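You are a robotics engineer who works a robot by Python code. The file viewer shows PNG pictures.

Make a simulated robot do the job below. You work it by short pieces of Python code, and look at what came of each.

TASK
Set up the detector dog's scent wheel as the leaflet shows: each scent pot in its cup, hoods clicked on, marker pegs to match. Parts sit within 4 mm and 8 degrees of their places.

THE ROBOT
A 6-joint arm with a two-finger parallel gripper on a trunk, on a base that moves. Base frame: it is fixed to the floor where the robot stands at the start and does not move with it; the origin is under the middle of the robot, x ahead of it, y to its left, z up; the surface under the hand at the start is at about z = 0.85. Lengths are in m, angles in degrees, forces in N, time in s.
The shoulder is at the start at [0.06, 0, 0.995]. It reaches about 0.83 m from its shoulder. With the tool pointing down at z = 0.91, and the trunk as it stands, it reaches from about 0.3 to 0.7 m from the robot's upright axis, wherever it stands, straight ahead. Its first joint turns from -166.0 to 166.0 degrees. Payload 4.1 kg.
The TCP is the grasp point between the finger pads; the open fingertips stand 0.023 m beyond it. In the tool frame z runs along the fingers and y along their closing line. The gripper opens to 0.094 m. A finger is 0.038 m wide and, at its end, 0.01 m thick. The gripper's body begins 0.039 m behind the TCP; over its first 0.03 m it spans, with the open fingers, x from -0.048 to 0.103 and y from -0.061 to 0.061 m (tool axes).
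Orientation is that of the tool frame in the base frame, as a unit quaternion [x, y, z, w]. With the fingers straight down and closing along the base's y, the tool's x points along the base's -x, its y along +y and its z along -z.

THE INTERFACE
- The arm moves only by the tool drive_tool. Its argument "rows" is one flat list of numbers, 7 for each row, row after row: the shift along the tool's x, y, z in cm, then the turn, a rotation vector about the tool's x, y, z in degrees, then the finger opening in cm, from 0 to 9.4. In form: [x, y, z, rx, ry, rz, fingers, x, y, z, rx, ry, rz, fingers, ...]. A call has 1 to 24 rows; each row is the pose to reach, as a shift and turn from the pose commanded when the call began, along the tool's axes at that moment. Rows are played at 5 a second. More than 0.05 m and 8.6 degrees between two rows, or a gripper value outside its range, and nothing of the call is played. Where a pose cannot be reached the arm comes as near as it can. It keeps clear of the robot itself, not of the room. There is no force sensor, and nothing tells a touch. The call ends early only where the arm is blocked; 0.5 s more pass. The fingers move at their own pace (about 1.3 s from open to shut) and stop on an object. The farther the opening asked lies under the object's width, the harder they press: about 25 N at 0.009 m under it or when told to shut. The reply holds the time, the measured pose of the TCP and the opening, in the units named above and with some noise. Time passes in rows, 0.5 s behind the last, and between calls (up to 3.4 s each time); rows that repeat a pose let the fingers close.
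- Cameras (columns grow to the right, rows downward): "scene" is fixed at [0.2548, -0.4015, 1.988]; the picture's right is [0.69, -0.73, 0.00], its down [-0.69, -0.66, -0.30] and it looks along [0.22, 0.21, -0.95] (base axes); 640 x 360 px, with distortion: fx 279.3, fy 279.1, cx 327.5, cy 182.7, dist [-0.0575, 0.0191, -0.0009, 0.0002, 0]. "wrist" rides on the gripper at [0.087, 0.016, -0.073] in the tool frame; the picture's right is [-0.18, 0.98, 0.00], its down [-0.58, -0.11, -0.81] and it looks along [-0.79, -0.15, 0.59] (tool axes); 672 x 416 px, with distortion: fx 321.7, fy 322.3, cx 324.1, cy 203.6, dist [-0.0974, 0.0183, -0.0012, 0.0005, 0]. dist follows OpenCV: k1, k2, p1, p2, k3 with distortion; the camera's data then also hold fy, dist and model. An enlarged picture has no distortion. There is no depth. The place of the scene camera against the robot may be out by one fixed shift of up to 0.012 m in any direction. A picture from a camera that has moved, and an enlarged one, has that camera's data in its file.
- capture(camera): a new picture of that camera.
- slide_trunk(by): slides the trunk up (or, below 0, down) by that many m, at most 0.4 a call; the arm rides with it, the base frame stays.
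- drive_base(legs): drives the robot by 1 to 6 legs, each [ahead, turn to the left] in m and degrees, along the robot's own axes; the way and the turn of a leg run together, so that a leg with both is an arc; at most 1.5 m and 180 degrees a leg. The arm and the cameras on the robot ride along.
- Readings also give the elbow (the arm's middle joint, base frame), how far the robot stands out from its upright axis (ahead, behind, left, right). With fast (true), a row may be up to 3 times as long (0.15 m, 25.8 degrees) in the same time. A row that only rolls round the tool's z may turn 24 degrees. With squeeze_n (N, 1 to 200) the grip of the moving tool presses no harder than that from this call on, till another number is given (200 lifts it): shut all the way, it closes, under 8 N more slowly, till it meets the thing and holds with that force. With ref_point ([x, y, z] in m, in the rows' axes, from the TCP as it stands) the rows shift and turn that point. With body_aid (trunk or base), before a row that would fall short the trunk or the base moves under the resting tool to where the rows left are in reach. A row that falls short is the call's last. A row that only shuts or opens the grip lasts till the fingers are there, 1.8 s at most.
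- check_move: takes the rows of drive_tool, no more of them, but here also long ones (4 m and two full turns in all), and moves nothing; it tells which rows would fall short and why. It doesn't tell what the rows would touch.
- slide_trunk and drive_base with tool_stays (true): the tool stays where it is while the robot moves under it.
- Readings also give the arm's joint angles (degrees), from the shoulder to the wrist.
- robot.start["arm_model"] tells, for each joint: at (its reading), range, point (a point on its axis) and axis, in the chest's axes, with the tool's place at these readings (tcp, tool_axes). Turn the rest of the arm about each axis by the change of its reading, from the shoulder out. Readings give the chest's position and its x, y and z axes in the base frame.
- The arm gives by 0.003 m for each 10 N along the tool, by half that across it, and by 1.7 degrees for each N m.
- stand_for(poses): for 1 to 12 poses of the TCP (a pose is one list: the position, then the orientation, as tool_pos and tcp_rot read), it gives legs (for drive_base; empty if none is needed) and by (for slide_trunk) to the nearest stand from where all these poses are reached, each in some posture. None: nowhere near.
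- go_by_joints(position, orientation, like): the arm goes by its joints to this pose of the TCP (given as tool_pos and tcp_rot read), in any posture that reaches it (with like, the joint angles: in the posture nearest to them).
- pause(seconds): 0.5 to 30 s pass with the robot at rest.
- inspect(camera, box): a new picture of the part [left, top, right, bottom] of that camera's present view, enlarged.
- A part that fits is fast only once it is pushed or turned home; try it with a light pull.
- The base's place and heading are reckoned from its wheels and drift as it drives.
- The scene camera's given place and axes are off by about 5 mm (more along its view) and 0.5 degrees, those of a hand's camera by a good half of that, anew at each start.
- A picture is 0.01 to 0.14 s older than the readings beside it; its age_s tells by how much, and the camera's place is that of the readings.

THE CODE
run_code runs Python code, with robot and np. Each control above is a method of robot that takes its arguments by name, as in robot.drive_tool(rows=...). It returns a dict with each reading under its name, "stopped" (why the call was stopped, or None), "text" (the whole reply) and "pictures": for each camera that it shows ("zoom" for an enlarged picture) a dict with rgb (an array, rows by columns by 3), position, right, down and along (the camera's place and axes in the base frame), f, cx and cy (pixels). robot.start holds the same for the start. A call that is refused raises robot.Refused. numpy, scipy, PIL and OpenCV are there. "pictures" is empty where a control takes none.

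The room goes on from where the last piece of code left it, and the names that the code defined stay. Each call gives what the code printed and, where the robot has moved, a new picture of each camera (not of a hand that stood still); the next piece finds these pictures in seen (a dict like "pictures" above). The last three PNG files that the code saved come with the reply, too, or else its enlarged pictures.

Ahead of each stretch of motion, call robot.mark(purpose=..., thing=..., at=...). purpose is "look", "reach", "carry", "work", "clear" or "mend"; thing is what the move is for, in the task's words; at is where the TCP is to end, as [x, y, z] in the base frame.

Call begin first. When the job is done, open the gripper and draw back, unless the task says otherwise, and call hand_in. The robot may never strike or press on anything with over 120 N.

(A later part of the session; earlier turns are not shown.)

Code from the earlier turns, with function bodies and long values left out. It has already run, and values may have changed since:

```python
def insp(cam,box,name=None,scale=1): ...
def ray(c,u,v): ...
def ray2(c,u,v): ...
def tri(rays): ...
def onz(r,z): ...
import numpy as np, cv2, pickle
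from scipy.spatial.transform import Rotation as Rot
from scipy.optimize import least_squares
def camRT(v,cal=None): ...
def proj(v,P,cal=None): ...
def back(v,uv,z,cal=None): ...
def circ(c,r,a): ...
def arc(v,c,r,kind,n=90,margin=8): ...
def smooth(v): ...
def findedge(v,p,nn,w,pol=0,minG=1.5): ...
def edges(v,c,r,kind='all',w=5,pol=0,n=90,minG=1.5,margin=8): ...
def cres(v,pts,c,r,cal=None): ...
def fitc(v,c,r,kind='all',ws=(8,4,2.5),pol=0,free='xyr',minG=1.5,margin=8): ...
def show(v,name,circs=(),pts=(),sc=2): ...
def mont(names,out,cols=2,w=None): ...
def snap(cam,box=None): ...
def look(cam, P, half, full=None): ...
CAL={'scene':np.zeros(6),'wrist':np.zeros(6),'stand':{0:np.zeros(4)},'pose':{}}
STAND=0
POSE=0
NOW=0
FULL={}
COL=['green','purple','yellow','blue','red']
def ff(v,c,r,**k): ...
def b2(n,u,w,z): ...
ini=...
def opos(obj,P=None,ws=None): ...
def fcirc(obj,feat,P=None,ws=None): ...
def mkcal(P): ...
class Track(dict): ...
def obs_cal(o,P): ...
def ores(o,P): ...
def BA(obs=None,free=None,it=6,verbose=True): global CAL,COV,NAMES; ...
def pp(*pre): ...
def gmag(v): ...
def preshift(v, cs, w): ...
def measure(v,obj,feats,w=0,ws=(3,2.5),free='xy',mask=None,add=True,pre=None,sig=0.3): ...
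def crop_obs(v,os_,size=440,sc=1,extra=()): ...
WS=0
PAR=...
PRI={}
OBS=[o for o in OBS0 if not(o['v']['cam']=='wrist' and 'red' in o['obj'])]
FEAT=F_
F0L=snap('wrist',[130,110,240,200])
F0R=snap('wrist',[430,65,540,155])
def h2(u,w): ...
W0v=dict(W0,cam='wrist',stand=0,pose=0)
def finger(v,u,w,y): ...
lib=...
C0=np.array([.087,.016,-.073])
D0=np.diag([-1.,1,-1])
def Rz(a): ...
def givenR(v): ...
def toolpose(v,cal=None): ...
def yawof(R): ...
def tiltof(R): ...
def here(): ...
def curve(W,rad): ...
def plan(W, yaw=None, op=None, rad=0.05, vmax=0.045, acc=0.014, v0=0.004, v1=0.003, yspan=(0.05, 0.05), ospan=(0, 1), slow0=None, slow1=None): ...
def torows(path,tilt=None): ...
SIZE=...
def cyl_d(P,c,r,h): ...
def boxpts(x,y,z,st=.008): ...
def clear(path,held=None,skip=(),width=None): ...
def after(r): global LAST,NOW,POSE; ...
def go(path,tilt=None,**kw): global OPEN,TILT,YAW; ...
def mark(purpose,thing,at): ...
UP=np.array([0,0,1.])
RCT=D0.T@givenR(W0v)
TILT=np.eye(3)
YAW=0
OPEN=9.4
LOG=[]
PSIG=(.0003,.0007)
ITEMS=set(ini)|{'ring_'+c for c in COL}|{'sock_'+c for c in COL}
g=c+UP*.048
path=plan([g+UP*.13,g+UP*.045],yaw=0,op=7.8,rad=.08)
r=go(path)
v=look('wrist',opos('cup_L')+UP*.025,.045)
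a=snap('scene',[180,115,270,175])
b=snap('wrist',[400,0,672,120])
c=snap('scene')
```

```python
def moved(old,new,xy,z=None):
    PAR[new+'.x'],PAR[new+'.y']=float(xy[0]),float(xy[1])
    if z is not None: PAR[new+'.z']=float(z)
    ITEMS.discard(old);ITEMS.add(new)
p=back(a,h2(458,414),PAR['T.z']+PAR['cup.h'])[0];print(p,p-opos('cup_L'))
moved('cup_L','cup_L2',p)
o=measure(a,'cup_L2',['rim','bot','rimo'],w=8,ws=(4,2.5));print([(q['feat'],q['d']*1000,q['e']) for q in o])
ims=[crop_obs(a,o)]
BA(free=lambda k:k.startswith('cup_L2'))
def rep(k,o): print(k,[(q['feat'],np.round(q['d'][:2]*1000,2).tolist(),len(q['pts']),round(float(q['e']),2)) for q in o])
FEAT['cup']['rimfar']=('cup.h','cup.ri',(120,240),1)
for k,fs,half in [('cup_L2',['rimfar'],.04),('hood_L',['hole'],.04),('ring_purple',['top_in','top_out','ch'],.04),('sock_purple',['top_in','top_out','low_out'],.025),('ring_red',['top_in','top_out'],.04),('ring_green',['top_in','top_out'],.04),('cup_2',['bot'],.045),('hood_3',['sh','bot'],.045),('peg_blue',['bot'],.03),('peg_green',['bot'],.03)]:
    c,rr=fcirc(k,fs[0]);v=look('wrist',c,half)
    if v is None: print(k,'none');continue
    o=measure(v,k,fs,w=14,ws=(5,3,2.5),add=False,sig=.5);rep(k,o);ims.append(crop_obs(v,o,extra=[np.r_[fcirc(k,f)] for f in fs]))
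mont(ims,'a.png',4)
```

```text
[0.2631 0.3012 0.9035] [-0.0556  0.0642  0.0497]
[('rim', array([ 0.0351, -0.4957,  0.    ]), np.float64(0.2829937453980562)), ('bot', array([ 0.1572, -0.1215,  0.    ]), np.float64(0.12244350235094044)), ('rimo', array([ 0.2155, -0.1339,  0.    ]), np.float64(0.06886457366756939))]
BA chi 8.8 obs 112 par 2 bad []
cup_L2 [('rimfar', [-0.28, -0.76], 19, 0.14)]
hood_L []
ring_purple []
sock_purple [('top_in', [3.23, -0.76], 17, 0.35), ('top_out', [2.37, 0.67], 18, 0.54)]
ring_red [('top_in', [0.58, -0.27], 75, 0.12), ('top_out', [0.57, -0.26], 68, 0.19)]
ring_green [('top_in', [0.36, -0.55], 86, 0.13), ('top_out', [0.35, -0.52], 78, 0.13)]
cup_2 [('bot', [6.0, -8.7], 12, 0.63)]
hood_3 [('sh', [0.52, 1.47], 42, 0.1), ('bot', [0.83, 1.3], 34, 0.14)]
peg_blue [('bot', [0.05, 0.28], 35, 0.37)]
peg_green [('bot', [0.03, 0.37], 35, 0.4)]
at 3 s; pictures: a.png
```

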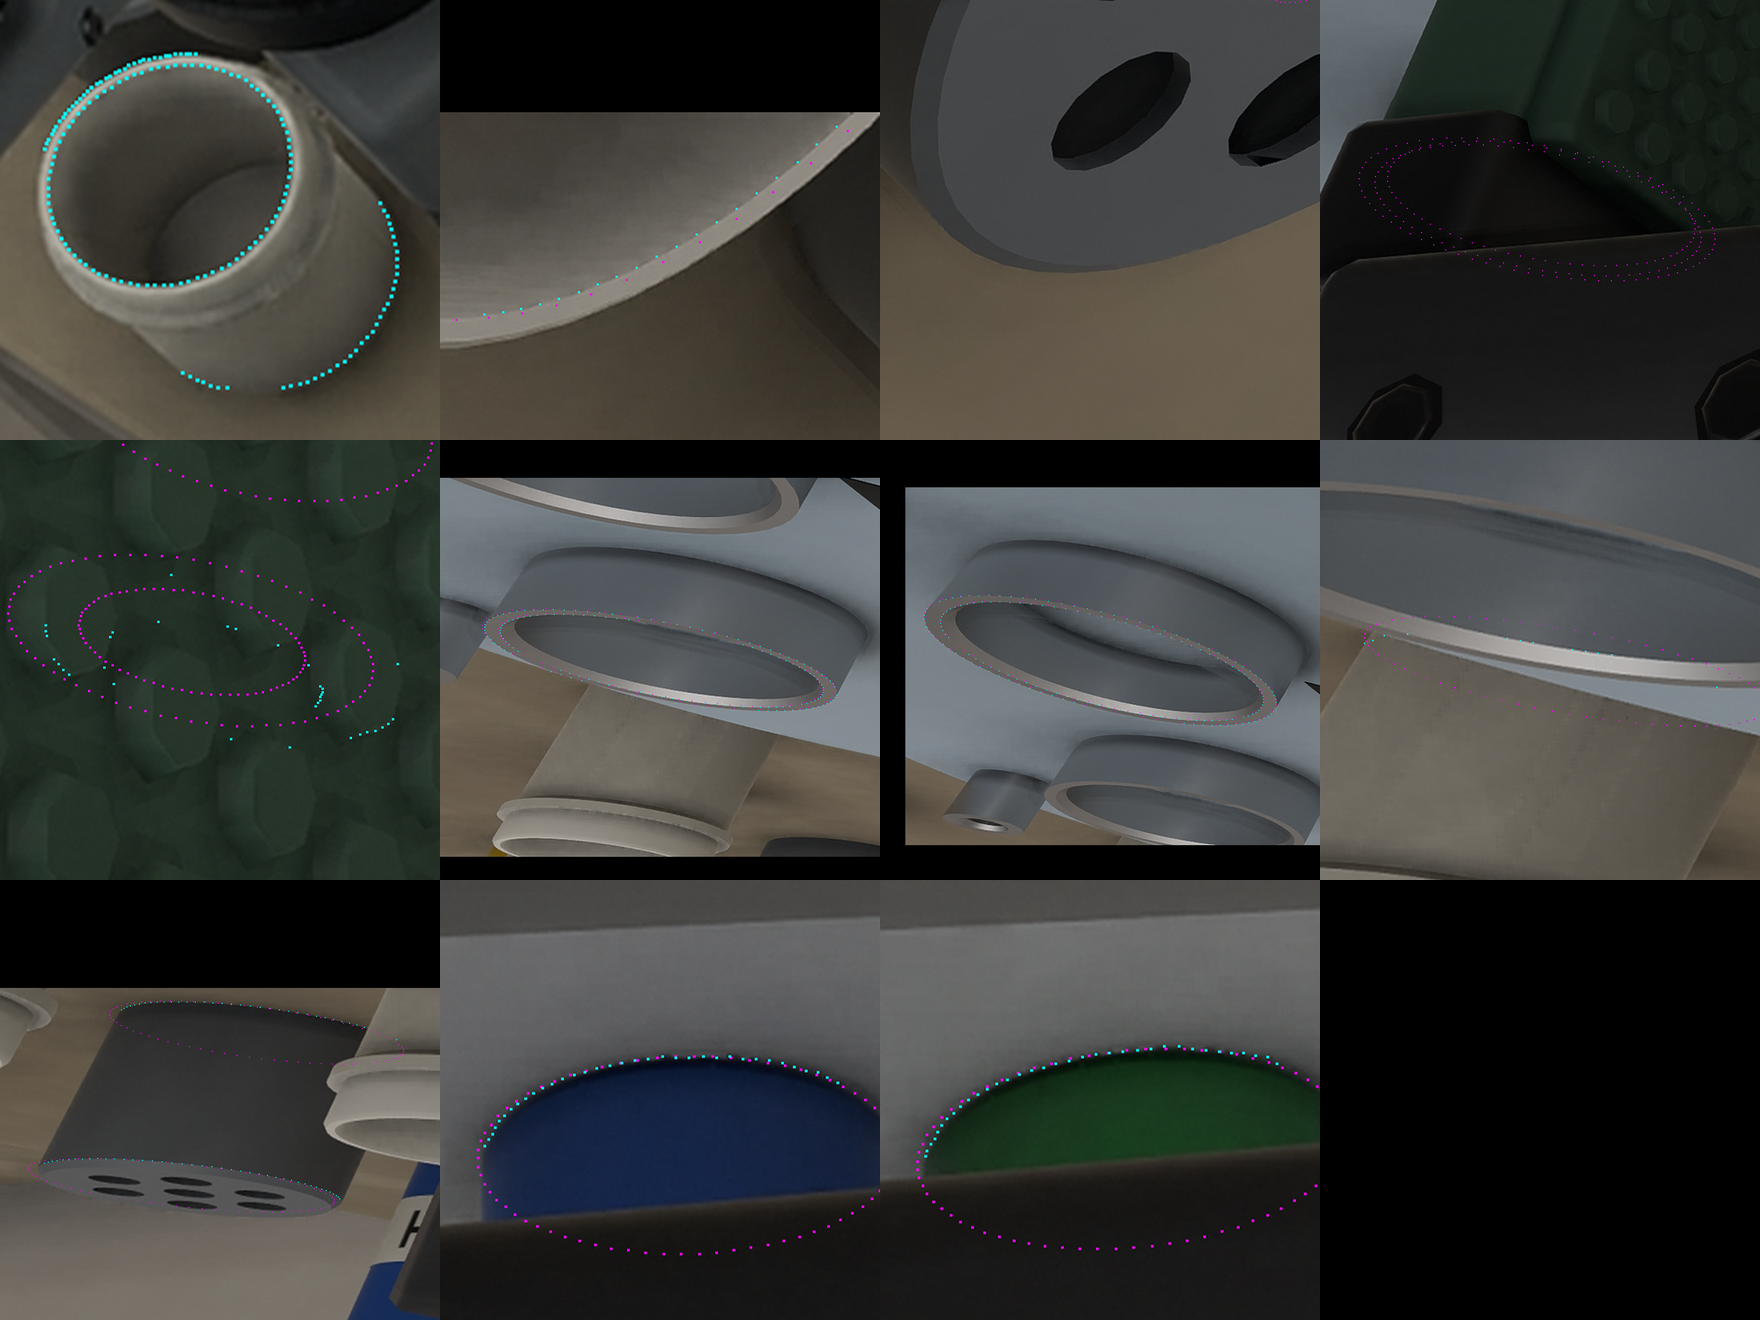

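```python
lib=r'''
from matplotlib.path import Path as MPath
'''
lib=r'''
BODY=np.array([(98,268),(540,229),(583,335),(615,420),(55,420),(76,352)],np.float32)
def visible(v,P,obj=None,held=None,opening=None):
    R,t=camRT(v);P=np.atleast_2d(P);ok=np.ones(len(P),bool);D=P-t
    u=np.linspace(0.02,1,260)
    L=np.linalg.norm(D,axis=1)[:,None];back_=np.linspace(0.002,0.35,260)[None,:]
    X=P[:,None,:]-D[:,None,:]*np.clip(back_/L,0,1)[...,None];X=X.reshape(-1,3)
    for k in ITEMS:
        if k==obj or k in STACK.get(obj,()): continue
        c=opos(k);r,h=SIZE[k.split('_')[0]]
        ok&=(cyl_d(X,c,r,h).reshape(len(P),-1).min(1)>0.0008)
    if obj is None or obj.split('_')[0] not in('ring','sock') and (obj+'.z') not in PAR:
        ok&=(cyl_d(X,np.array([PAR['W.x'],PAR['W.y'],PAR['W.z']-.006]),.177,.006).reshape(len(P),-1).min(1)>0.001)
    if v['cam']=='wrist':
        Rt,pt=toolpose(v);full=FULL[('wrist',v['pose'])]
        q=proj(full,P);ok&=np.array([cv2.pointPolygonTest(BODY,(float(a),float(b)),False)<0 for a,b in q])
        X=t+D[:,None,:]*(np.linspace(.05,.16,120)[None,:]/L).clip(0,.995)[...,None];T=(X-pt)@Rt
        o=(opening if opening is not None else GAP())/2
        ay=np.abs(T[...,1]-FOFF[1]);tx=T[...,0]-FOFF[0];tz=T[...,2]-FOFF[2]
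        f=(np.abs(tx)<.021)&(ay>o-.0015)&(((tz<.0235)&(ay<o+.013))|((tz<.004)&(ay<o+.02))|((tz<-.02)&(ay<o+.026)))
        f|=(np.abs(tx)<.026)&(ay>o-.002)&(tz<-.018)&(ay<o+.028)
        ok&=~f.any(1)
        if held is not None:
            c,r,h=held;ok&=cyl_d(X.reshape(-1,3),c,r,h).reshape(len(P),-1).min(1)>.001
    return ok
def GAP(): return HW if HW else OPEN/100
def measure(v,obj,feats,w=0,ws=(3,2.5),free='xy',add=True,sig=None,held=None,minG=1.0,pre=None):
    t=obj.split('_')[0];out=[];sig=sig or (.3 if v['cam']=='scene' else .5)
    H,W=v['rgb'].shape[:2];cs={}
    for f in feats:
        c,r=fcirc(obj,f);kind,pol=FEAT[t][f][2:];a=arc(v,c,r,kind,120);P=circ(c,r,a);q=proj(v,P)
        ok=visible(v,P,obj,held)&(q[:,0]>3)&(q[:,0]<W-4)&(q[:,1]>3)&(q[:,1]<H-4)
        if ok.sum()>=16: cs[f]=(c,r,a[ok],pol)
    if not cs: return []
    d=np.zeros(3)
    if w:
        sh=preshift(v,[cs[f] for f in cs if pre is None or f in pre] or list(cs.values()),w);c=list(cs.values())[0][0];d=back(v,proj(v,c)+sh,c[2])[0]-c
    for f,(c,r,a,pol) in cs.items():
        x,pts,e=fitc(v,c+d,r,a,ws,pol,free,minG=minG)
        if len(pts)<max(10,.45*len(a)) or e>1: continue
        out.append(dict(v=v,obj=obj,feat=f,pts=pts,ws=WS,e=e,d=x[:3]-c,r=x[3],sig=sig,n=len(a)))
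    if add: OBS.extend(out)
    return out
_arc0=globals().get('_arc0') or arc
def arc(v,c,r,kind,n=90,margin=8):
    if isinstance(kind,np.ndarray): return kind
    return _arc0(v,c,r,kind,n,margin)
def rep(k,o): print(k,' '.join('%s[%.2f %.2f n%d/%d e%.2f]'%(q['feat'],*(q['d'][:2]*1000),len(q['pts']),q.get('n',0),q['e']) for q in o))
DEF={'ring':['top_in','top_out','ch','low_out'],'sock':['top_in','top_out','low_out'],'cup':['rim','bot','rimo'],'hood':['hole','sh','bot'],'pot':['dot','top','bot'],'peg':['top','bot']}
def see(cam,k,fs=None,w=10,add=True,half=None,**kw):
    t=k.split('_')[0];r,h=SIZE[t];fs=fs or DEF[t]
    full=FULL.get((cam,POSE if cam=='wrist' else 0));c=opos(k)+UP*h/2
    if full is not None:
        q=proj(full,c)[0];H,W=full['rgb'].shape[:2];R,tt=camRT(full);dd=(c-tt)@R
        if dd[2]<.02 or np.hypot(dd[0],dd[1])/dd[2]>1.6 or not(-40<q[0]<W+40 and -40<q[1]<H+40): return None,[]
    v=look(cam,c,half or np.hypot(r,h/2)*1.12+.002)
    if v is None: return None,[]
    o=measure(v,k,fs,w=w,ws=(4,3,2.5),add=add,**kw)
    if o: rep(k,o)
    return v,o
def survey(cam,ks,name='a.png',size=360,**kw):
    ims=[];al=[]
    for k in ks:
        v,o=see(cam,k,**kw)
        if o: ims.append(crop_obs(v,o,size));al+=o
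    if ims and name: mont(ims,name,min(5,len(ims)))
    return al
'''
open('lib4.py','w').write(lib);exec(lib)
STACK={};HW=0;FOFF=np.array([.003,0,-.002])
survey('wrist',['ring_red','ring_green','hood_3','cup_2','cup_3','pot_yellow'],name=None,w=6)
BA();pp('W','T','rack','scene','wrist','po1','cup_L2','cup.','ring.')
c=opos('cup_L2');g=c+UP*.048
mark('reach','cup',g)
path=plan([g+UP*.042],yaw=45,op=7.8,yspan=(0,0))
clear(path)
r=go(path)
```

```text
ring_red top_in[0.63 -0.35 n61/79 e0.18] top_out[0.62 -0.35 n55/77 e0.17] ch[0.67 -0.38 n42/42 e0.05] low_out[0.62 -0.38 n39/39 e0.10]
ring_green top_in[0.40 -0.57 n115/120 e0.14] top_out[0.39 -0.55 n110/120 e0.16] ch[0.44 -0.62 n60/60 e0.10] low_out[0.38 -0.53 n54/60 e0.17]
cup_2 rim[0.59 0.37 n67/79 e0.39] rimo[2.75 -2.36 n46/46 e0.11]
cup_3 rim[0.34 1.34 n57/76 e0.35]
pot_yellow dot[7.41 -8.14 n72/120 e0.50] top[5.28 -5.10 n51/60 e0.29]
BA chi 355.8 obs 125 par 99 bad [('pot_yellow', 'dot', 'w', 1, np.float64(7.2))]
T.z 853.23(2.93); W.Rr 97.52(0.13); W.Rs 160.21(0.22); W.th0 -2953.08(2.91); W.x 494.88(2.77); W.y -25.48(2.76); W.z 888.96(2.92); cup.h 49.57(0.09); cup.hb 0.96(0.08); cup.ho 49.55(0.11); cup.ri 23.44(0.04); cup.ro 25.69(0.05); cup.rro 25.22(0.05); cup_L2.x 262.40(2.76); cup_L2.y 300.75(2.74); po1.0 0.19(0.20); po1.1 0.24(0.25); po1.2 -0.09(0.28); po1.3 0.06(0.35); po1.4 0.01(0.45); po1.5 -1.92(0.22); rack.z 871.45(2.93); ring.h 13.95(0.03); ring.hc 12.44(0.05); ring.rc 27.81(0.04); ring.ri 26.32(0.05); ring.ro 30.31(0.04); scene.0 5.83(3.04); scene.1 -4.05(2.88); scene.2 5.42(3.10); scene.3 -2.97(0.30); scene.4 -5.00(0.92); scene.5 -7.16(2.78); wrist.0 -0.03(2.72); wrist.1 -1.03(2.81); wrist.2 -0.81(2.80); wrist.3 -5.66(0.18); wrist.4 0.29(2.36); wrist.5 -3.20(1.71)
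rows 7 clear: fing/cup_L2 17, fing/hood_L 35, body/cup_L2 79, body/hood_L 93, fing/wheel 98
t 4.6 stopped None at [260.6 300.3 943.4] err [-1.84 -0.42  0.17] yaw 45.13 tilt [-0.12  0.05] open 0.078 q [-56.2, 7.1, 0.0, 121.1, 0.1, 51.8, 10.9] chest z 0.994
at 5 s; pictures: scene, wrist, 115_zoom.png, 116_zoom.png, 117_zoom.png
```

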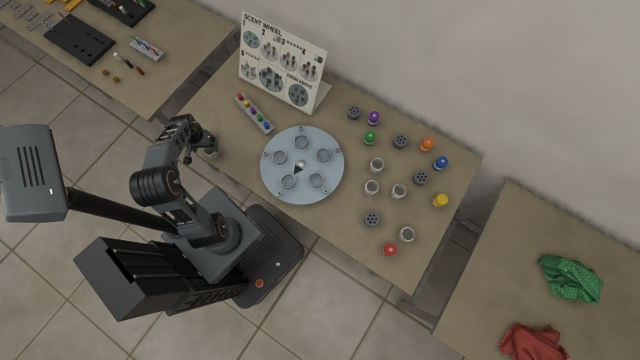

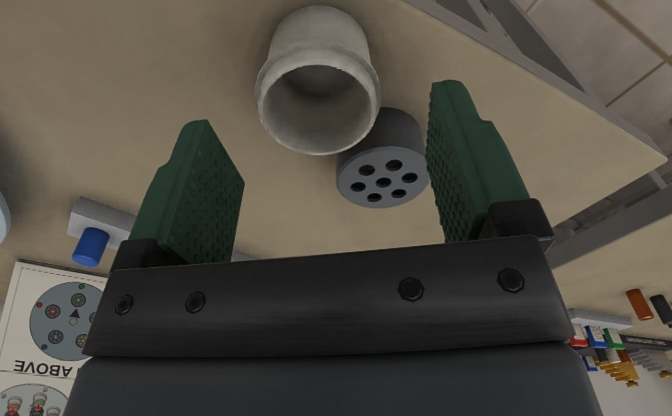

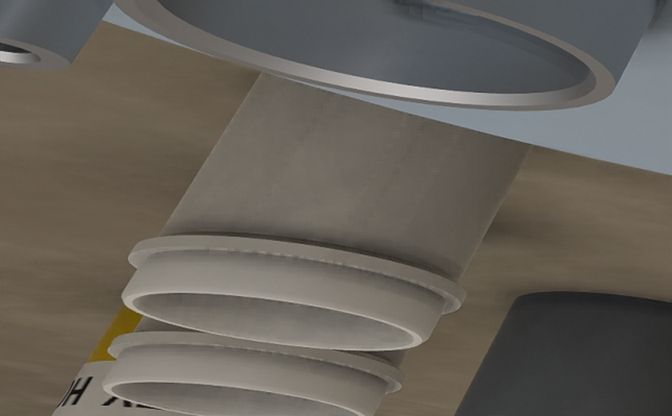

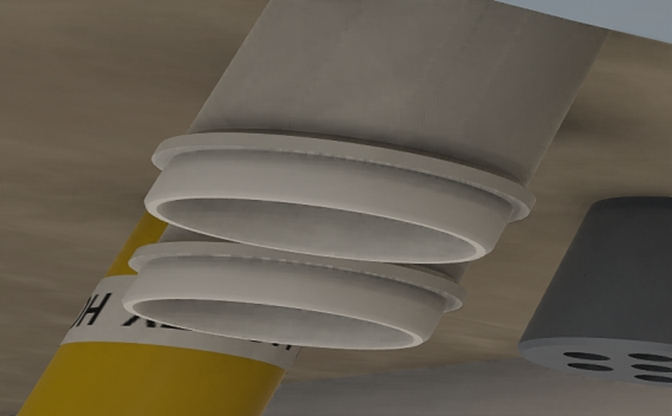

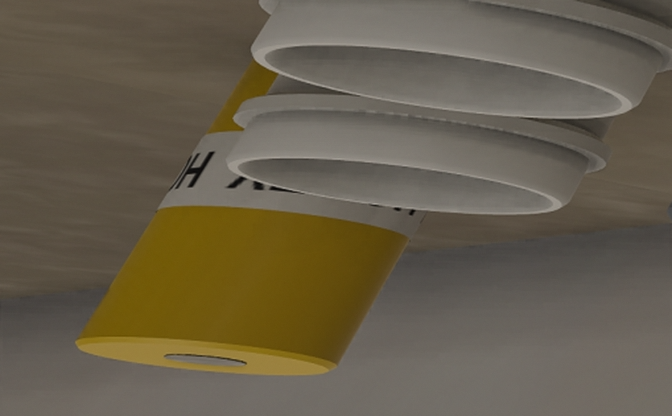

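```python
OBS=[o for o in OBS if not(o['v']['pose']==1 and o['v']['cam']=='wrist' and o['obj'] in('pot_yellow','cup_2','cup_3'))]
v0=FULL[('wrist',POSE)];v1=snap('wrist');print(v0['position'],v1['position'],v0['along'],v1['along'],v0['right'],v1['right'],v0['age_s'],v1['age_s'])
print([ (o['v']['position'].tolist(),o['v']['right'].tolist()) for o in OBS if o['v']['cam']=='wrist' and o['v']['pose']==1][:1],FULL[('wrist',1)]['position'],FULL[('wrist',1)]['right'])
FULL[('wrist',POSE)]=v1
survey('wrist',['cup_L2','hood_L','peg_blue'],size=600,w=16)
BA();pp('W','T','rack','scene','wrist','po','cup_L2','cup.','ring.')
F2L=snap('wrist',[150,105,260,195]);F2R=snap('wrist',[400,68,510,158])
mont([show(F2L,None),show(F2R,None)],'b.png',2,960)
```

```text
[0.188  0.2499 1.0165] [0.188  0.2499 1.0165] [ 0.6637  0.4566 -0.5925] [ 0.6637  0.4566 -0.5925] [-0.5656  0.8247  0.0019] [-0.5656  0.8247  0.0019] 0.092 0.092
[([0.2318, 0.2526, 1.0212], [0.1837, 0.983, -0.0021])] [0.2318 0.2526 1.0212] [ 0.1837  0.983  -0.0021]
cup_L2 rim[0.30 -2.77 n67/120 e0.41] bot[-0.18 -3.15 n60/60 e0.25] rimo[0.15 -3.00 n60/60 e0.11]
hood_L hole[0.23 -2.10 n120/120 e0.24] sh[0.18 -2.32 n41/45 e0.13] bot[-0.06 -2.10 n22/22 e0.12]
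BA chi 290.9 obs 126 par 105 bad []
T.z 854.96(2.92); W.Rr 97.24(0.11); W.Rs 159.74(0.18); W.th0 -2955.00(2.95); W.x 497.50(0.62); W.y -27.71(0.84); W.z 890.60(2.91); cup.h 49.54(0.08); cup.hb 0.97(0.08); cup.ho 48.95(0.17); cup.ri 23.36(0.03); cup.ro 25.61(0.04); cup.rro 25.35(0.07); cup_L2.x 266.34(0.76); cup_L2.y 297.83(0.50); po1.0 0.39(0.19); po1.1 0.07(0.25); po1.2 0.17(0.24); po1.3 -0.50(0.45); po1.4 -0.24(0.48); po1.5 -1.35(0.39); po2.0 0.01(0.30); po2.1 0.06(0.30); po2.2 -0.34(0.23); po2.3 -0.43(0.63); po2.4 -0.08(0.65); po2.5 -0.42(0.65); pot.h 62.36(0.14); pot.hb 1.82(0.08); pot.hd 63.71(0.11); pot.rd 6.88(0.02); pot.ro 21.90(0.04); pot.rt 21.97(0.04); pot_blue.x 900.40(1.84); pot_blue.y -449.51(1.99); pot_green.x 780.87(1.05); pot_green.y -156.06(1.61); pot_orange.x 928.00(1.61); pot_orange.y -354.43(2.05); pot_purple.x 865.19(1.01); pot_purple.y -105.13(1.85); pot_red.x 478.43(1.88); pot_red.y -522.43(0.99); pot_yellow.x 769.31(2.04); pot_yellow.y -545.90(1.67); rack.z 873.14(2.92); ring.h 13.91(0.03); ring.hc 12.40(0.05); ring.rc 27.73(0.04); ring.ri 26.24(0.05); ring.ro 30.22(0.04); scene.0 8.15(1.21); scene.1 -4.86(1.43); scene.2 7.38(2.91); scene.3 -2.91(0.30); scene.4 -4.47(0.93); scene.5 -5.29(2.81); wrist.0 -2.01(0.50); wrist.1 1.95(2.37); wrist.2 2.09(1.78); wrist.3 -5.57(0.20); wrist.4 -1.24(2.39); wrist.5 -2.05(1.73)
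at 5 s; pictures: a.png, b.png
```

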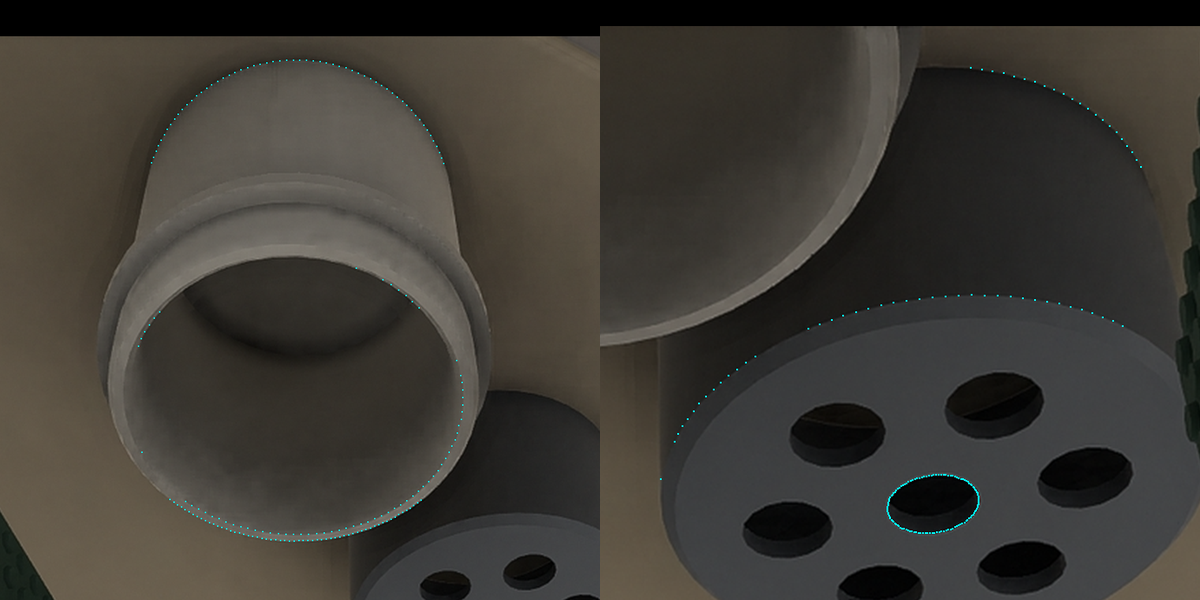

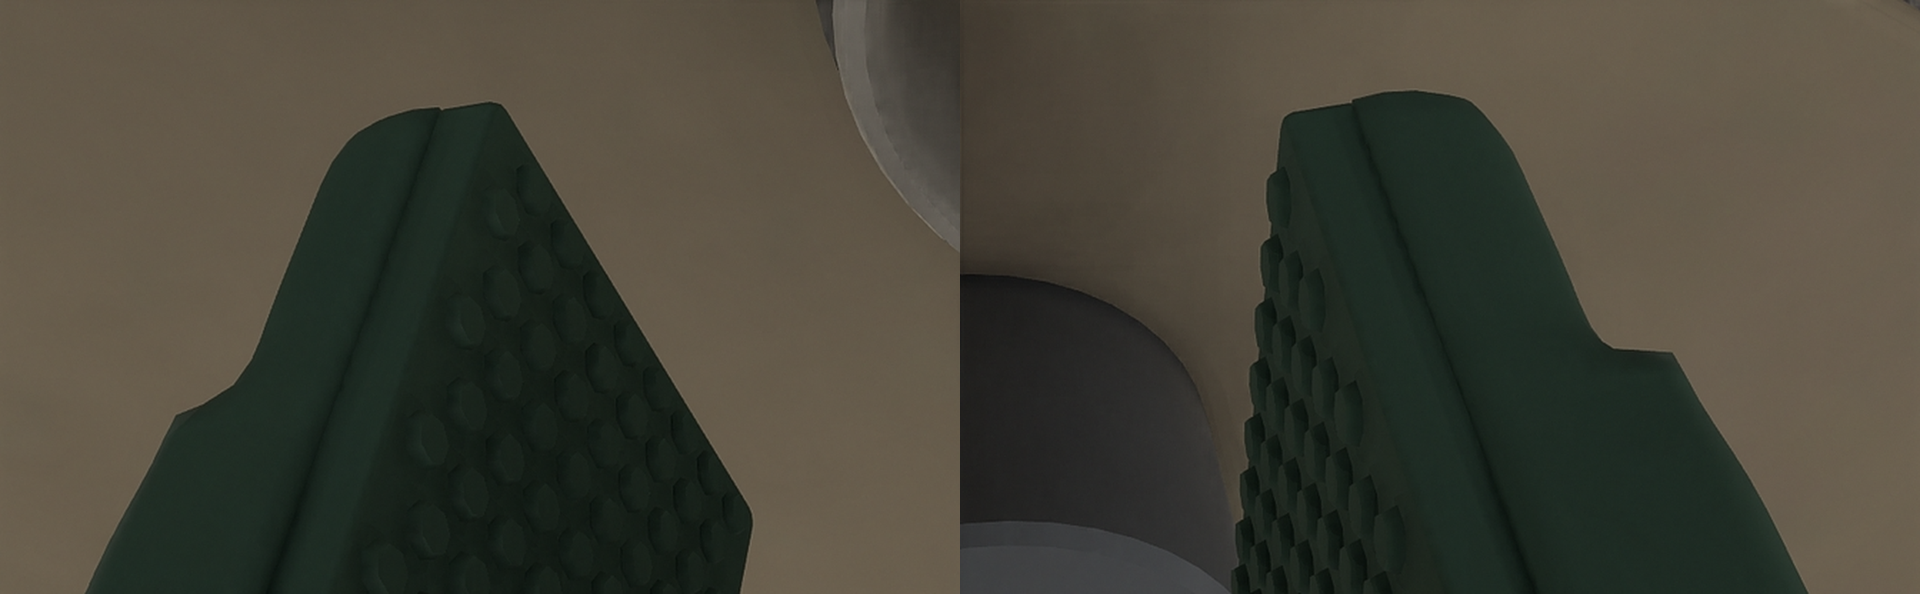

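```python
def tray(v,u,w):
    R,t=camRT(v);Rt,pt=toolpose(v);uv=np.array(h2(u*1.4,w*1.4)[0]);d=R@np.r_[(uv-[v['cx'],v['cy']])/v['f'],1]
    return Rt.T@(t-pt),Rt.T@d/np.linalg.norm(d)
for nm,pl in {'notch':[(F0L,447,101,-1,.094),(F2L,441,110,-1,.078),(F0R,358,103,1,.094),(F2R,393,102,1,.078)],'step':[(F0L,173,404,-1,.094),(F2L,176,415,-1,.078),(F0R,705,349,1,.094),(F2R,712,353,1,.078)]}.items():
    def f(x):
        out=[]
        for v,u,w,sg,op in pl:
            o,d=tray(v,u,w);P=np.array([x[0],x[3]+sg*(op*500+x[1]),x[2]]);out+=list(np.cross(P-o*1000,d))
        return out
    s=least_squares(f,[19,4,23,0]);print(nm,s.x,np.abs(s.fun).max())
print('cam in tool',tray(F2L,0,0)[0]*1000)
for v,u,w,y in[(F0L,505,95,-.047),(F0L,779,492,-.047),(F2L,500,103,-.039),(F2L,752,515,-.039),(F2R,325,117,.039)]:
    o,d=tray(v,u,w);print((o+d*(y-o[1])/d[1])*1000)
p,y,R=here();print(p,R.T@(opos('cup_L2')-p)*1000)
```

```text
notch [19.059   4.1601 18.9388 -2.9022] 0.12735839008085748
step [19.4542 12.8401 -3.1708 -2.7701] 0.10908498931667765
cam in tool [ 84.579   13.5034 -73.3333]
[ 22.4099 -47.      13.7414]
[-12.2111 -47.      14.121 ]
[ 22.9772 -39.      13.0143]
[-11.5814 -39.      13.1347]
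[13.0403 39.     27.2458]
[0.2606 0.3003 0.943 ] [-2.3668 -5.973  88.0712]
at 5 s; pictures: none, as the robot has not moved
```

```python
PSIG=(.0008,.0015)
for k in list(PRI):
    if k[:2]=='po' and k[2].isdigit(): PRI[k]=(0,PSIG[int(k[-1])//3])
for i in range(6): PAR['po0.%d'%i]=0.;PRI['po0.%d'%i]=(0,PSIG[i//3])
def camoff(P): return C0+RCT@np.array([P['wrist.%d'%i] for i in range(3)])
OBS.append(dict(fn=lambda P:(camoff(P)-[.0845,.0164,-.0725])/[.0007,.0002,.002]))
BA();pp('W','T','rack','scene','wrist','po0','po1','po2','cup_L2','cup.','ring.')
print(camoff(PAR))
for l in LOG: print(l['tool_pos'],l['tcp_rot'])
p,y,R=here();print(p,y,R.T@(opos('cup_L2')-p)*1000)
for v,u,w,y in[(F0L,505,95,-.047),(F0L,779,492,-.047),(F2L,500,103,-.039),(F2L,752,515,-.039),(F2R,325,117,.039)]:
    o,d=tray(v,u,w);print((o+d*(y-o[1])/d[1])*1000)
```

```text
BA chi 281.8 obs 127 par 111 bad []
T.z 853.78(1.95); W.Rr 97.48(0.36); W.Rs 160.14(0.59); W.th0 -2954.78(3.68); W.x 497.35(1.48); W.y -26.00(1.44); W.z 889.52(1.89); cup.h 49.66(0.19); cup.hb 0.97(0.08); cup.ho 49.06(0.24); cup.ri 23.42(0.09); cup.ro 25.67(0.10); cup.rro 25.41(0.11); cup_L2.x 265.48(0.78); cup_L2.y 300.34(0.57); po0.0 -0.71(0.55); po0.1 -0.52(0.56); po0.2 0.40(0.69); po0.3 0.71(0.98); po0.4 -0.43(0.98); po0.5 1.56(0.97); po1.0 -0.12(0.50); po1.1 -0.13(0.54); po1.2 0.10(0.55); po1.3 -0.11(1.04); po1.4 -0.03(1.03); po1.5 -0.92(1.00); po2.0 0.73(0.55); po2.1 0.66(0.59); po2.2 -0.48(0.55); po2.3 -0.71(1.17); po2.4 -0.65(1.20); po2.5 -0.75(1.19); rack.z 872.01(1.92); ring.h 13.95(0.06); ring.hc 12.44(0.07); ring.rc 27.80(0.10); ring.ri 26.31(0.10); ring.ro 30.30(0.11); scene.0 7.16(2.43); scene.1 -5.38(1.93); scene.2 5.83(3.96); scene.3 -2.90(0.30); scene.4 -4.52(1.14); scene.5 -5.52(3.51); wrist.0 0.81(0.23); wrist.1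 1.17(1.37); wrist.2 2.09(1.09); wrist.3 -5.29(0.97); wrist.4 -2.74(3.01); wrist.5 -1.87(2.31)
[ 0.0845  0.0164 -0.0727]
[0.3187, 0.2368, 0.9478] [-0.001, 1.0, -0.001, -0.001]
[0.2625, 0.301, 0.9429] [-0.383, 0.924, 0.001, -0.001]
[0.2614 0.3009 0.9429] 45.091146230064844 [-2.5781 -3.3805 89.1335]
[ 19.6859 -47.      18.245 ]
[-16.4046 -47.      18.5877]
[ 19.844  -39.      18.0855]
[-16.4093 -39.      18.1486]
[20.5808 39.     17.2319]
at 5 s; pictures: none, as the robot has not moved
```

```python
g=opos('cup_L2')+UP*.048
path=plan([g+UP*.025,g],op=7.4,rad=.015,vmax=.02,acc=.008)
clear(path)
path.append((path[-1][0],path[-1][1],4.0))
r=go(path,squeeze_n=15);print(r['tool_pos'])
v=look('wrist',opos('cup_L2')+UP*.025,.045);show(v,'a.png',[np.r_[fcirc('cup_L2',f)] for f in('rim','bot')])
```

```text
rows 4 clear: fing/cup_L2 8, fing/hood_L 21, body/cup_L2 37, body/hood_L 51
t 6.6 stopped None at [264.7 300.5 903.1] err [-0.83  0.13  1.32] yaw 45.30 tilt [-0.17 -0.09] open 0.0558 q [-55.5, 12.2, 0.0, 123.0, 0.2, 45.0, 10.2] chest z 0.994
[0.2669, 0.2999, 0.9001]
at 7 s; pictures: scene, wrist, a.png
```

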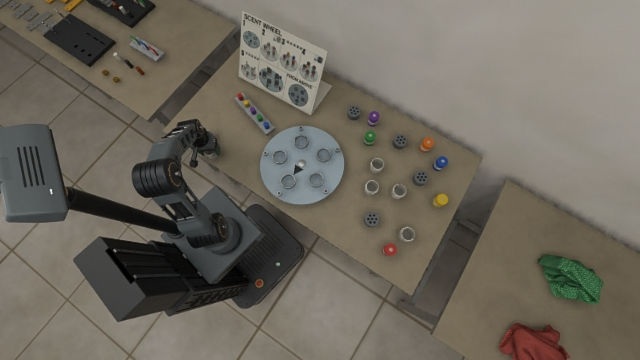

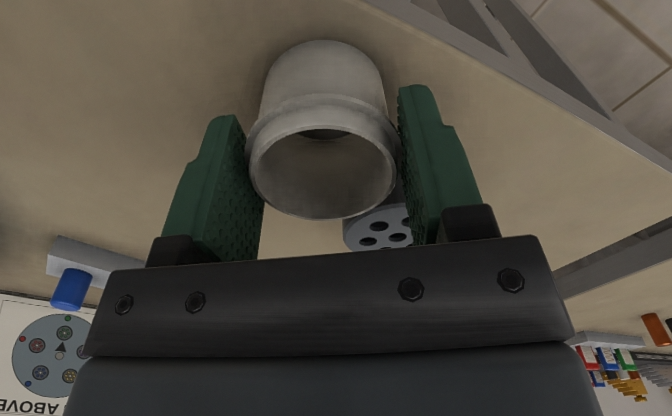

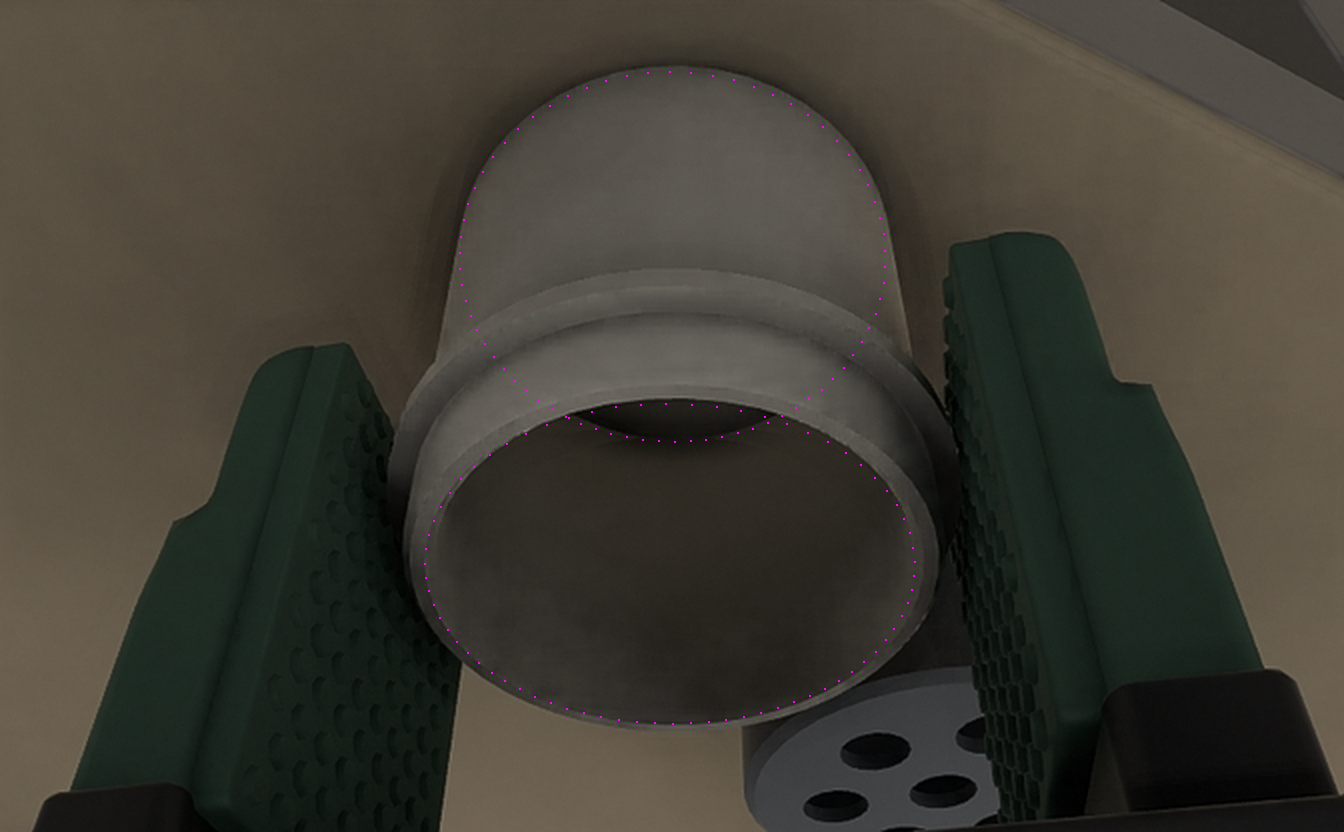

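```python
lib=r'''
_camRT=globals().get('_camRT') or camRT
def camRT(v,cal=None):
    if 'RT' in v: return v['RT']
    return _camRT(v,cal)
def setpose(v):
    if v['cam']=='wrist':
        if 'given' not in v: v['given']=(v['position'],v['right'],v['down'],v['along'])
        R,p=CMDS[v['pose']];M=R@RCT
        v['position']=p+R@C0;v['right'],v['down'],v['along']=M[:,0],M[:,1],M[:,2]
    return v
def snap(cam,box=None):
    v=dict(robot.capture(camera=cam)['pictures'][cam]) if box is None else dict(robot.inspect(camera=cam,box=[int(round(b)) for b in box])['pictures']['zoom'])
    v['cam']=cam;v['stand']=STAND;v['pose']=POSE;v['t']=NOW
    return setpose(v)
def standRT(s=None):
    s=CAL['stand'][STAND if s is None else s];return Rot.from_rotvec([0,0,s[2]]).as_matrix(),np.array([s[0],s[1],s[3]])
def cmdpose():
    Rs,ts=standRT();R,p=CMDS[POSE];R=Rs@R;y=yawof(R);y+=360*round((YAW-y)/360)
    return Rs@p+ts,y,R
def here():
    # commanded pose in the room; real() gives the pose as seen
    return cmdpose()
def real():
    R,t=toolpose(FULL[('wrist',POSE)]);y=yawof(R);y+=360*round((YAW-y)/360)
    return t,y,R
def after(r,cmd):
    global POSE,NOW,LAST
    POSE+=1;LAST=r;NOW=r.get('t');CMDS[POSE]=cmd
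    v=r['pictures'].get('wrist')
    v=setpose(dict(v,cam='wrist',stand=STAND,pose=POSE,t=NOW)) if v is not None else snap('wrist')
    FULL[('wrist',POSE)]=v
    for i in range(6): PAR['po%d.%d'%(POSE,i)]=0.;PRI['po%d.%d'%(POSE,i)]=(0,PSIG[i//3])
    CAL['pose'][POSE]=np.zeros(6)
    LOG.append(dict(pose=POSE,stand=STAND,**{k:r[k] for k in r if k not in('pictures','text')}))
def readerr():
    # mean of the two readings, less the commanded pose (room axes, m)
    v=FULL[('wrist',POSE)];g=v['given'];Rg=np.stack(g[1:],1)@RCT.T;a=np.array(g[0])-Rg@C0;b=np.array(LAST['tool_pos'])
    Ro,to=ODO[STAND];R,p=CMDS[POSE];q=Ro@p+to
    return a-q,b-q
def go(path,tilt=None,**kw):
    global OPEN,YAW,TILT,HW
    rows=torows(path,tilt)
    assert len(path)<=24
    c=robot.check_move(rows=rows)
    if 'every row is in reach' not in c['text']: print(c['text']);raise Exception('not in reach')
    R,p=CMDS[POSE];last=np.array(rows[-7:]);cmd=(R@Rot.from_rotvec(np.radians(last[3:6])).as_matrix(),p+R@last[:3]/100)
    r=robot.drive_tool(rows=rows,**kw)
    OPEN=path[-1][2];YAW=path[-1][1]
    if tilt is not None: TILT=tilt
    after(r,cmd);p,y,R=here();HW=r['opening'];a,b=readerr()
    print('t',r['t'],'stopped',r['stopped'],'cmd',np.round(p*1000,1),'yaw %.1f'%y,'readings-cmd',np.round(a*1000,1),np.round(b*1000,1),'open',r['opening'],'q',r['joint angles'],'chest z',r['chest position'][2])
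    if r['stopped']: print(r['text'])
    return r
HF={'cup':['bot','rimn','rimo']}
def partview(v,x):
    # the view as seen from a held part: x = base centre (tool-aligned level frame) and lean
    R,t=_camRT(v);Rp=Rot.from_rotvec([x[3],x[4],0]).as_matrix()
    w=dict(v);w['RT']=(Rp.T@R,Rp.T@(t-x[:3]));return w
def inhand(t,guess,fs=None,name=None,w=8,v=None,prior=.03,half=None):
    # guess: base centre in the room. Gives base centre and lean (rad), in the room
    fs=fs or HF[t];r0,h0=SIZE[t];x=np.r_[guess,0,0][:5].astype(float)
    v=v or look('wrist',x[:3]+UP*h0/2,half or np.hypot(r0,h0/2)*1.15+.002);smooth(v);gmag(v)
    def fc(f):
        h,r,kind,pol=FEAT[t][f];return np.array([0,0,PAR[h]]),PAR[r],kind,pol
    def arcs(x):
        pv=partview(v,x);out={};Rp=Rot.from_rotvec([x[3],x[4],0]).as_matrix()
        for f in fs:
            c,r,kind,pol=fc(f);a=arc(pv,c,r,kind,120);P=circ(c,r,a)@Rp.T+x[:3]
            ok=vis_grip(v,P)
            if ok.sum()>8: out[f]=(c,r,a[ok],pol)
        return out
    A=arcs(x)
    if w:
        sh=preshift(partview(v,x),list(A.values()),w);R,tt=camRT(v);d=(x[:3]+UP*h0/2-tt)@R[:,2];x[:3]+=(R[:,0]*sh[0]+R[:,1]*sh[1])*d/v['f']
    for ww in (6,4,2.5,2.5):
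        A=arcs(x);pv=partview(v,x);E={f:edges(pv,c,r,a,ww,pol,minG=.7) for f,(c,r,a,pol) in A.items()};E={f:e for f,e in E.items() if len(e)>5}
        def res(y):
            pv=partview(v,y/1000);return np.concatenate([cres(pv,E[f],A[f][0],A[f][1]) for f in E]+[y[3:]/1000/prior])
        s=least_squares(res,x*1000,loss='cauchy',f_scale=.6);x=s.x/1000
    pv=partview(v,x);info={f:(len(E[f]),round(float(np.median(np.abs(cres(pv,E[f],A[f][0],A[f][1])))),2)) for f in E}
    p,y,R=real();print('in hand: tool frame',np.round(R.T@(x[:3]-p)*1000,2),'lean (tool x,y) deg',np.round(np.degrees((R.T@Rot.from_rotvec([x[3],x[4],0]).apply(UP))[:2]),2),info)
    im=show(pv,name,[np.r_[fc(f)[0],fc(f)[1]] for f in fs] if name else [],list(E.values()))
    return x,v,im
def vis_grip(v,P):
    R,t=camRT(v);D=P-t;L=np.linalg.norm(D,axis=1)[:,None]
    Rt,pt=toolpose(v);full=FULL[('wrist',v['pose'])]
    q=proj(full,P);ok=np.array([cv2.pointPolygonTest(BODY,(float(a),float(b)),False)<0 for a,b in q])
    X=t+D[:,None,:]*(np.linspace(.05,.16,120)[None,:]/L).clip(0,.995)[...,None];T=(X-pt)@Rt
    o=GAP()/2;ay=np.abs(T[...,1]);tx=T[...,0];tz=T[...,2]
    f=(np.abs(tx)<.020)&(ay>o-.001)&(((tz<.0215)&(ay<o+.013))|((tz<-.002)&(ay<o+.016))|((tz<-.02)&(ay<o+.026)))
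    return ok&~f.any(1)
'''
open('lib5.py','w').write(lib);exec(lib)
FOFF=np.array([0,0,-.0015])
S_=np.array([412.1,229.1,1157.4]);c1=S_+[-94.03,7.5,-209.74];c2=c1+[-56.45,63.88,-4.78];c3=c2+[4.13,-.53,-41.12]
CMDS={0:(D0.copy(),S_/1000),1:(D0.copy(),c1/1000),2:(Rz(45.01)@D0,c2/1000),3:(Rz(45.01)@D0,c3/1000)}
ODO={0:(np.eye(3),np.zeros(3))}
for v in [o['v'] for o in OBS if 'v' in o]+list(FULL.values())+[F0L,F0R,F2L,F2R]: setpose(v)
PSIG=(.0005,.0012)
for k in list(PRI):
    if k[:2]=='po' and k[2].isdigit(): PRI[k]=(0,PSIG[int(k[-1])//3]);PAR[k]=0.
HW=.0558
BA();pp('W','T','rack','scene','wrist','po0','po1','po2','cup_L2','cup.','ring.')
survey('wrist',['hood_L','peg_blue'],name=None)
v=look('wrist',opos('cup_L2')+UP*.025,.045)
c=opos('cup_L2');pts=[]
x,p_,e=fitc(v,c+UP*PAR['cup.hb'],PAR['cup.ro'],'near',(8,4,2.5),0,'xy');print('bot',(x[:3]-c)*1000,e);c[:2]=x[:2];pts.append(p_)
for nm,z,r_,kind in [('rimn',.0497,.0237,(-60,60)),('rimo',.0492,.0255,(135,225)),('beadlo',.0385,.0287,(-50,50)),('beadhi',.0415,.0287,(-50,50)),('neck',.0415,.0257,(-50,50))]:
    x,p_,e=fitc(v,c+UP*z,r_,kind,(4,3,2.5),0,'zr',minG=.4);print(nm,(x[2]-c[2])*1000,x[3]*1000,len(p_),e);pts.append(p_)
show(v,'a.png',[],pts)
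```

```text
BA chi 282.1 obs 127 par 111 bad []
T.z 852.82(1.79); W.Rr 97.80(0.24); W.Rs 160.68(0.40); W.th0 -2955.85(3.35); W.x 498.12(1.15); W.y -27.10(1.11); W.z 888.68(1.76); cup.h 49.83(0.14); cup.hb 0.98(0.08); cup.ho 49.23(0.20); cup.ri 23.50(0.06); cup.ro 25.76(0.07); cup.rro 25.49(0.09); cup_L2.x 265.83(0.66); cup_L2.y 300.59(0.41); po0.0 0.01(0.36); po0.1 -0.20(0.39); po0.2 -0.15(0.45); po0.3 0.92(0.82); po0.4 -0.84(0.82); po0.5 0.32(0.81); po1.0 0.30(0.34); po1.1 -0.07(0.37); po1.2 0.40(0.37); po1.3 -1.40(0.86); po1.4 0.17(0.86); po1.5 -0.34(0.83); po2.0 -0.35(0.37); po2.1 0.27(0.41); po2.2 -0.25(0.36); po2.3 -0.14(0.99); po2.4 0.47(1.01); po2.5 -0.04(1.00); rack.z 871.10(1.78); ring.h 13.99(0.04); ring.hc 12.48(0.06); ring.rc 27.89(0.07); ring.ri 26.40(0.08); ring.ro 30.40(0.08); scene.0 8.38(1.91); scene.1 -4.53(1.67); scene.2 2.62(2.94); scene.3 -2.87(0.30); scene.4 -4.19(1.05); scene.5 -4.50(3.19); wrist.0 0.95(0.22); wrist.1 1.33(1.36); wrist.2 2.40(1.07); wrist.3 -4.91(0.81); wrist.4 -2.76(2.72); wrist.5 -2.20(2.08)
hood_L hole[-0.08 -0.56 n75/75 e0.08]
peg_blue bot[0.84 -0.91 n29/34 e0.36]
bot [ 0.2084 -0.6947  0.9794] 0.10905091729727642
rimn 48.81162815768225 23.023334024445013 40 0.4299809857036919
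rimo 49.72110429473131 24.977610149699025 29 0.10613306977157987
beadlo 39.35744358075721 28.50055662618443 43 0.3603678552327765
beadhi 41.906761270377956 28.657084265356104 24 0.41356484040387886
neck 37.66053572618277 23.142760322822408 21 0.4681053970202634
at 7 s; pictures: a.png
```

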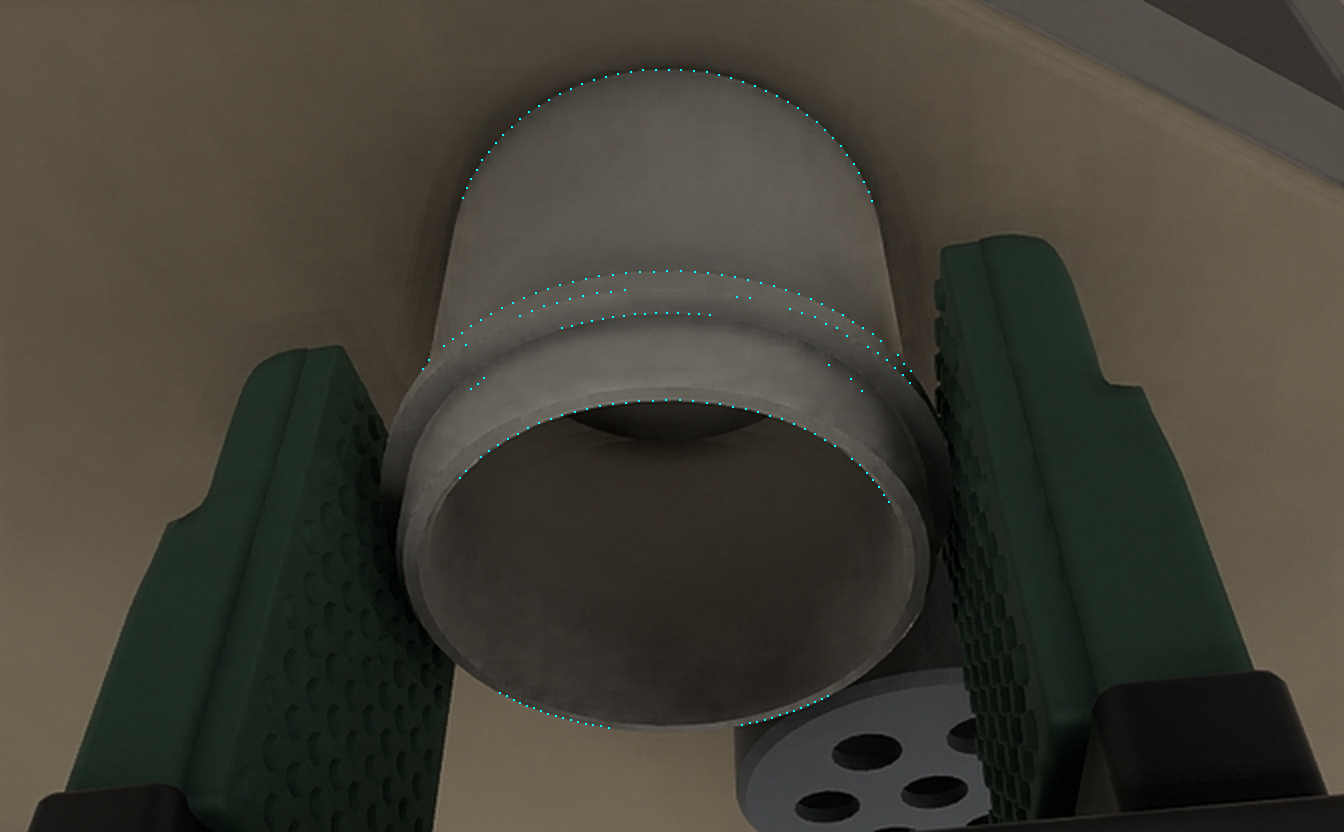

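```python
for nm,z,r_,kind in [('rimn',PAR['cup.h'],.0237,(-60,60)),('rimo2',PAR['cup.h'],.025,(135,225)),('beadlo',.0393,.0285,(-50,50))]:
    x,p_,e=fitc(v,c+UP*z,r_,kind,(4,3,2.5),0,'r',minG=.4);print(nm,x[3]*1000,len(p_),e)
    PAR['cup.%s.h'%nm]=z;PAR['cup.%s.r'%nm]=x[3];FEAT['cup'][nm]=('cup.%s.h'%nm,'cup.%s.r'%nm,kind,0)
HF['cup']=['bot','rimn','rimo2','beadlo']
BA(verbose=False)
x,_,im=inhand('cup',opos('cup_L2'),v=v)
def grabbed(k,x):
    global HELD
    p,y,R=real();t=k.split('_')[0];HELD=(R.T@(x[:3]-p),)+SIZE[t];ITEMS.discard(k)
def tcp_for(base,yaw): return np.array(base)-Rz(yaw)@D0@HELD[0]
grabbed('cup_L2',x);print(HELD)
tgt=opos('ring_purple');yaw=45
hov=tcp_for(tgt+UP*(.014+.008),yaw);p,_,_=here()
mark('carry','cup',tcp_for(tgt,yaw))
path=plan([np.r_[p[:2],1.0],np.r_[hov[:2],1.0],hov],yaw=yaw,rad=[(.07,.09),(.08,.035)])
d=clear(path,held=HELD,width=HW)
if d>.006: r=go(path)
```

```text
rimn 23.830069916272805 29 0.42789388192581773
rimo2 24.83288796008185 29 0.10965929309368155
beadlo 28.466510623904558 43 0.35945790556912777
in hand: tool frame [-0.28 -0.19 48.96] lean (tool x,y) deg [-0.04  0.15] {'bot': (60, 0.08), 'rimn': (52, 0.31), 'rimo2': (39, 0.06), 'beadlo': (57, 0.13)}
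(array([-0.0003, -0.0002,  0.049 ]), 0.0287, 0.0502)
rows 14 clear: held/ring_purple 8, held/hood_L 16, fing/hood_L 21, held/wheel 22, held/sock_purple 26
t 9.8 stopped None cmd [451.1  58.7 959.6] yaw 45.0 readings-cmd [ 0.6 -0.7  0.5] [ 1.5 -0.6 -0.5] open 0.0559 q [-8.5, 11.2, 0.0, 112.6, 0.0, 56.4, -36.7] chest z 0.994
at 10 s; pictures: scene, wrist
```

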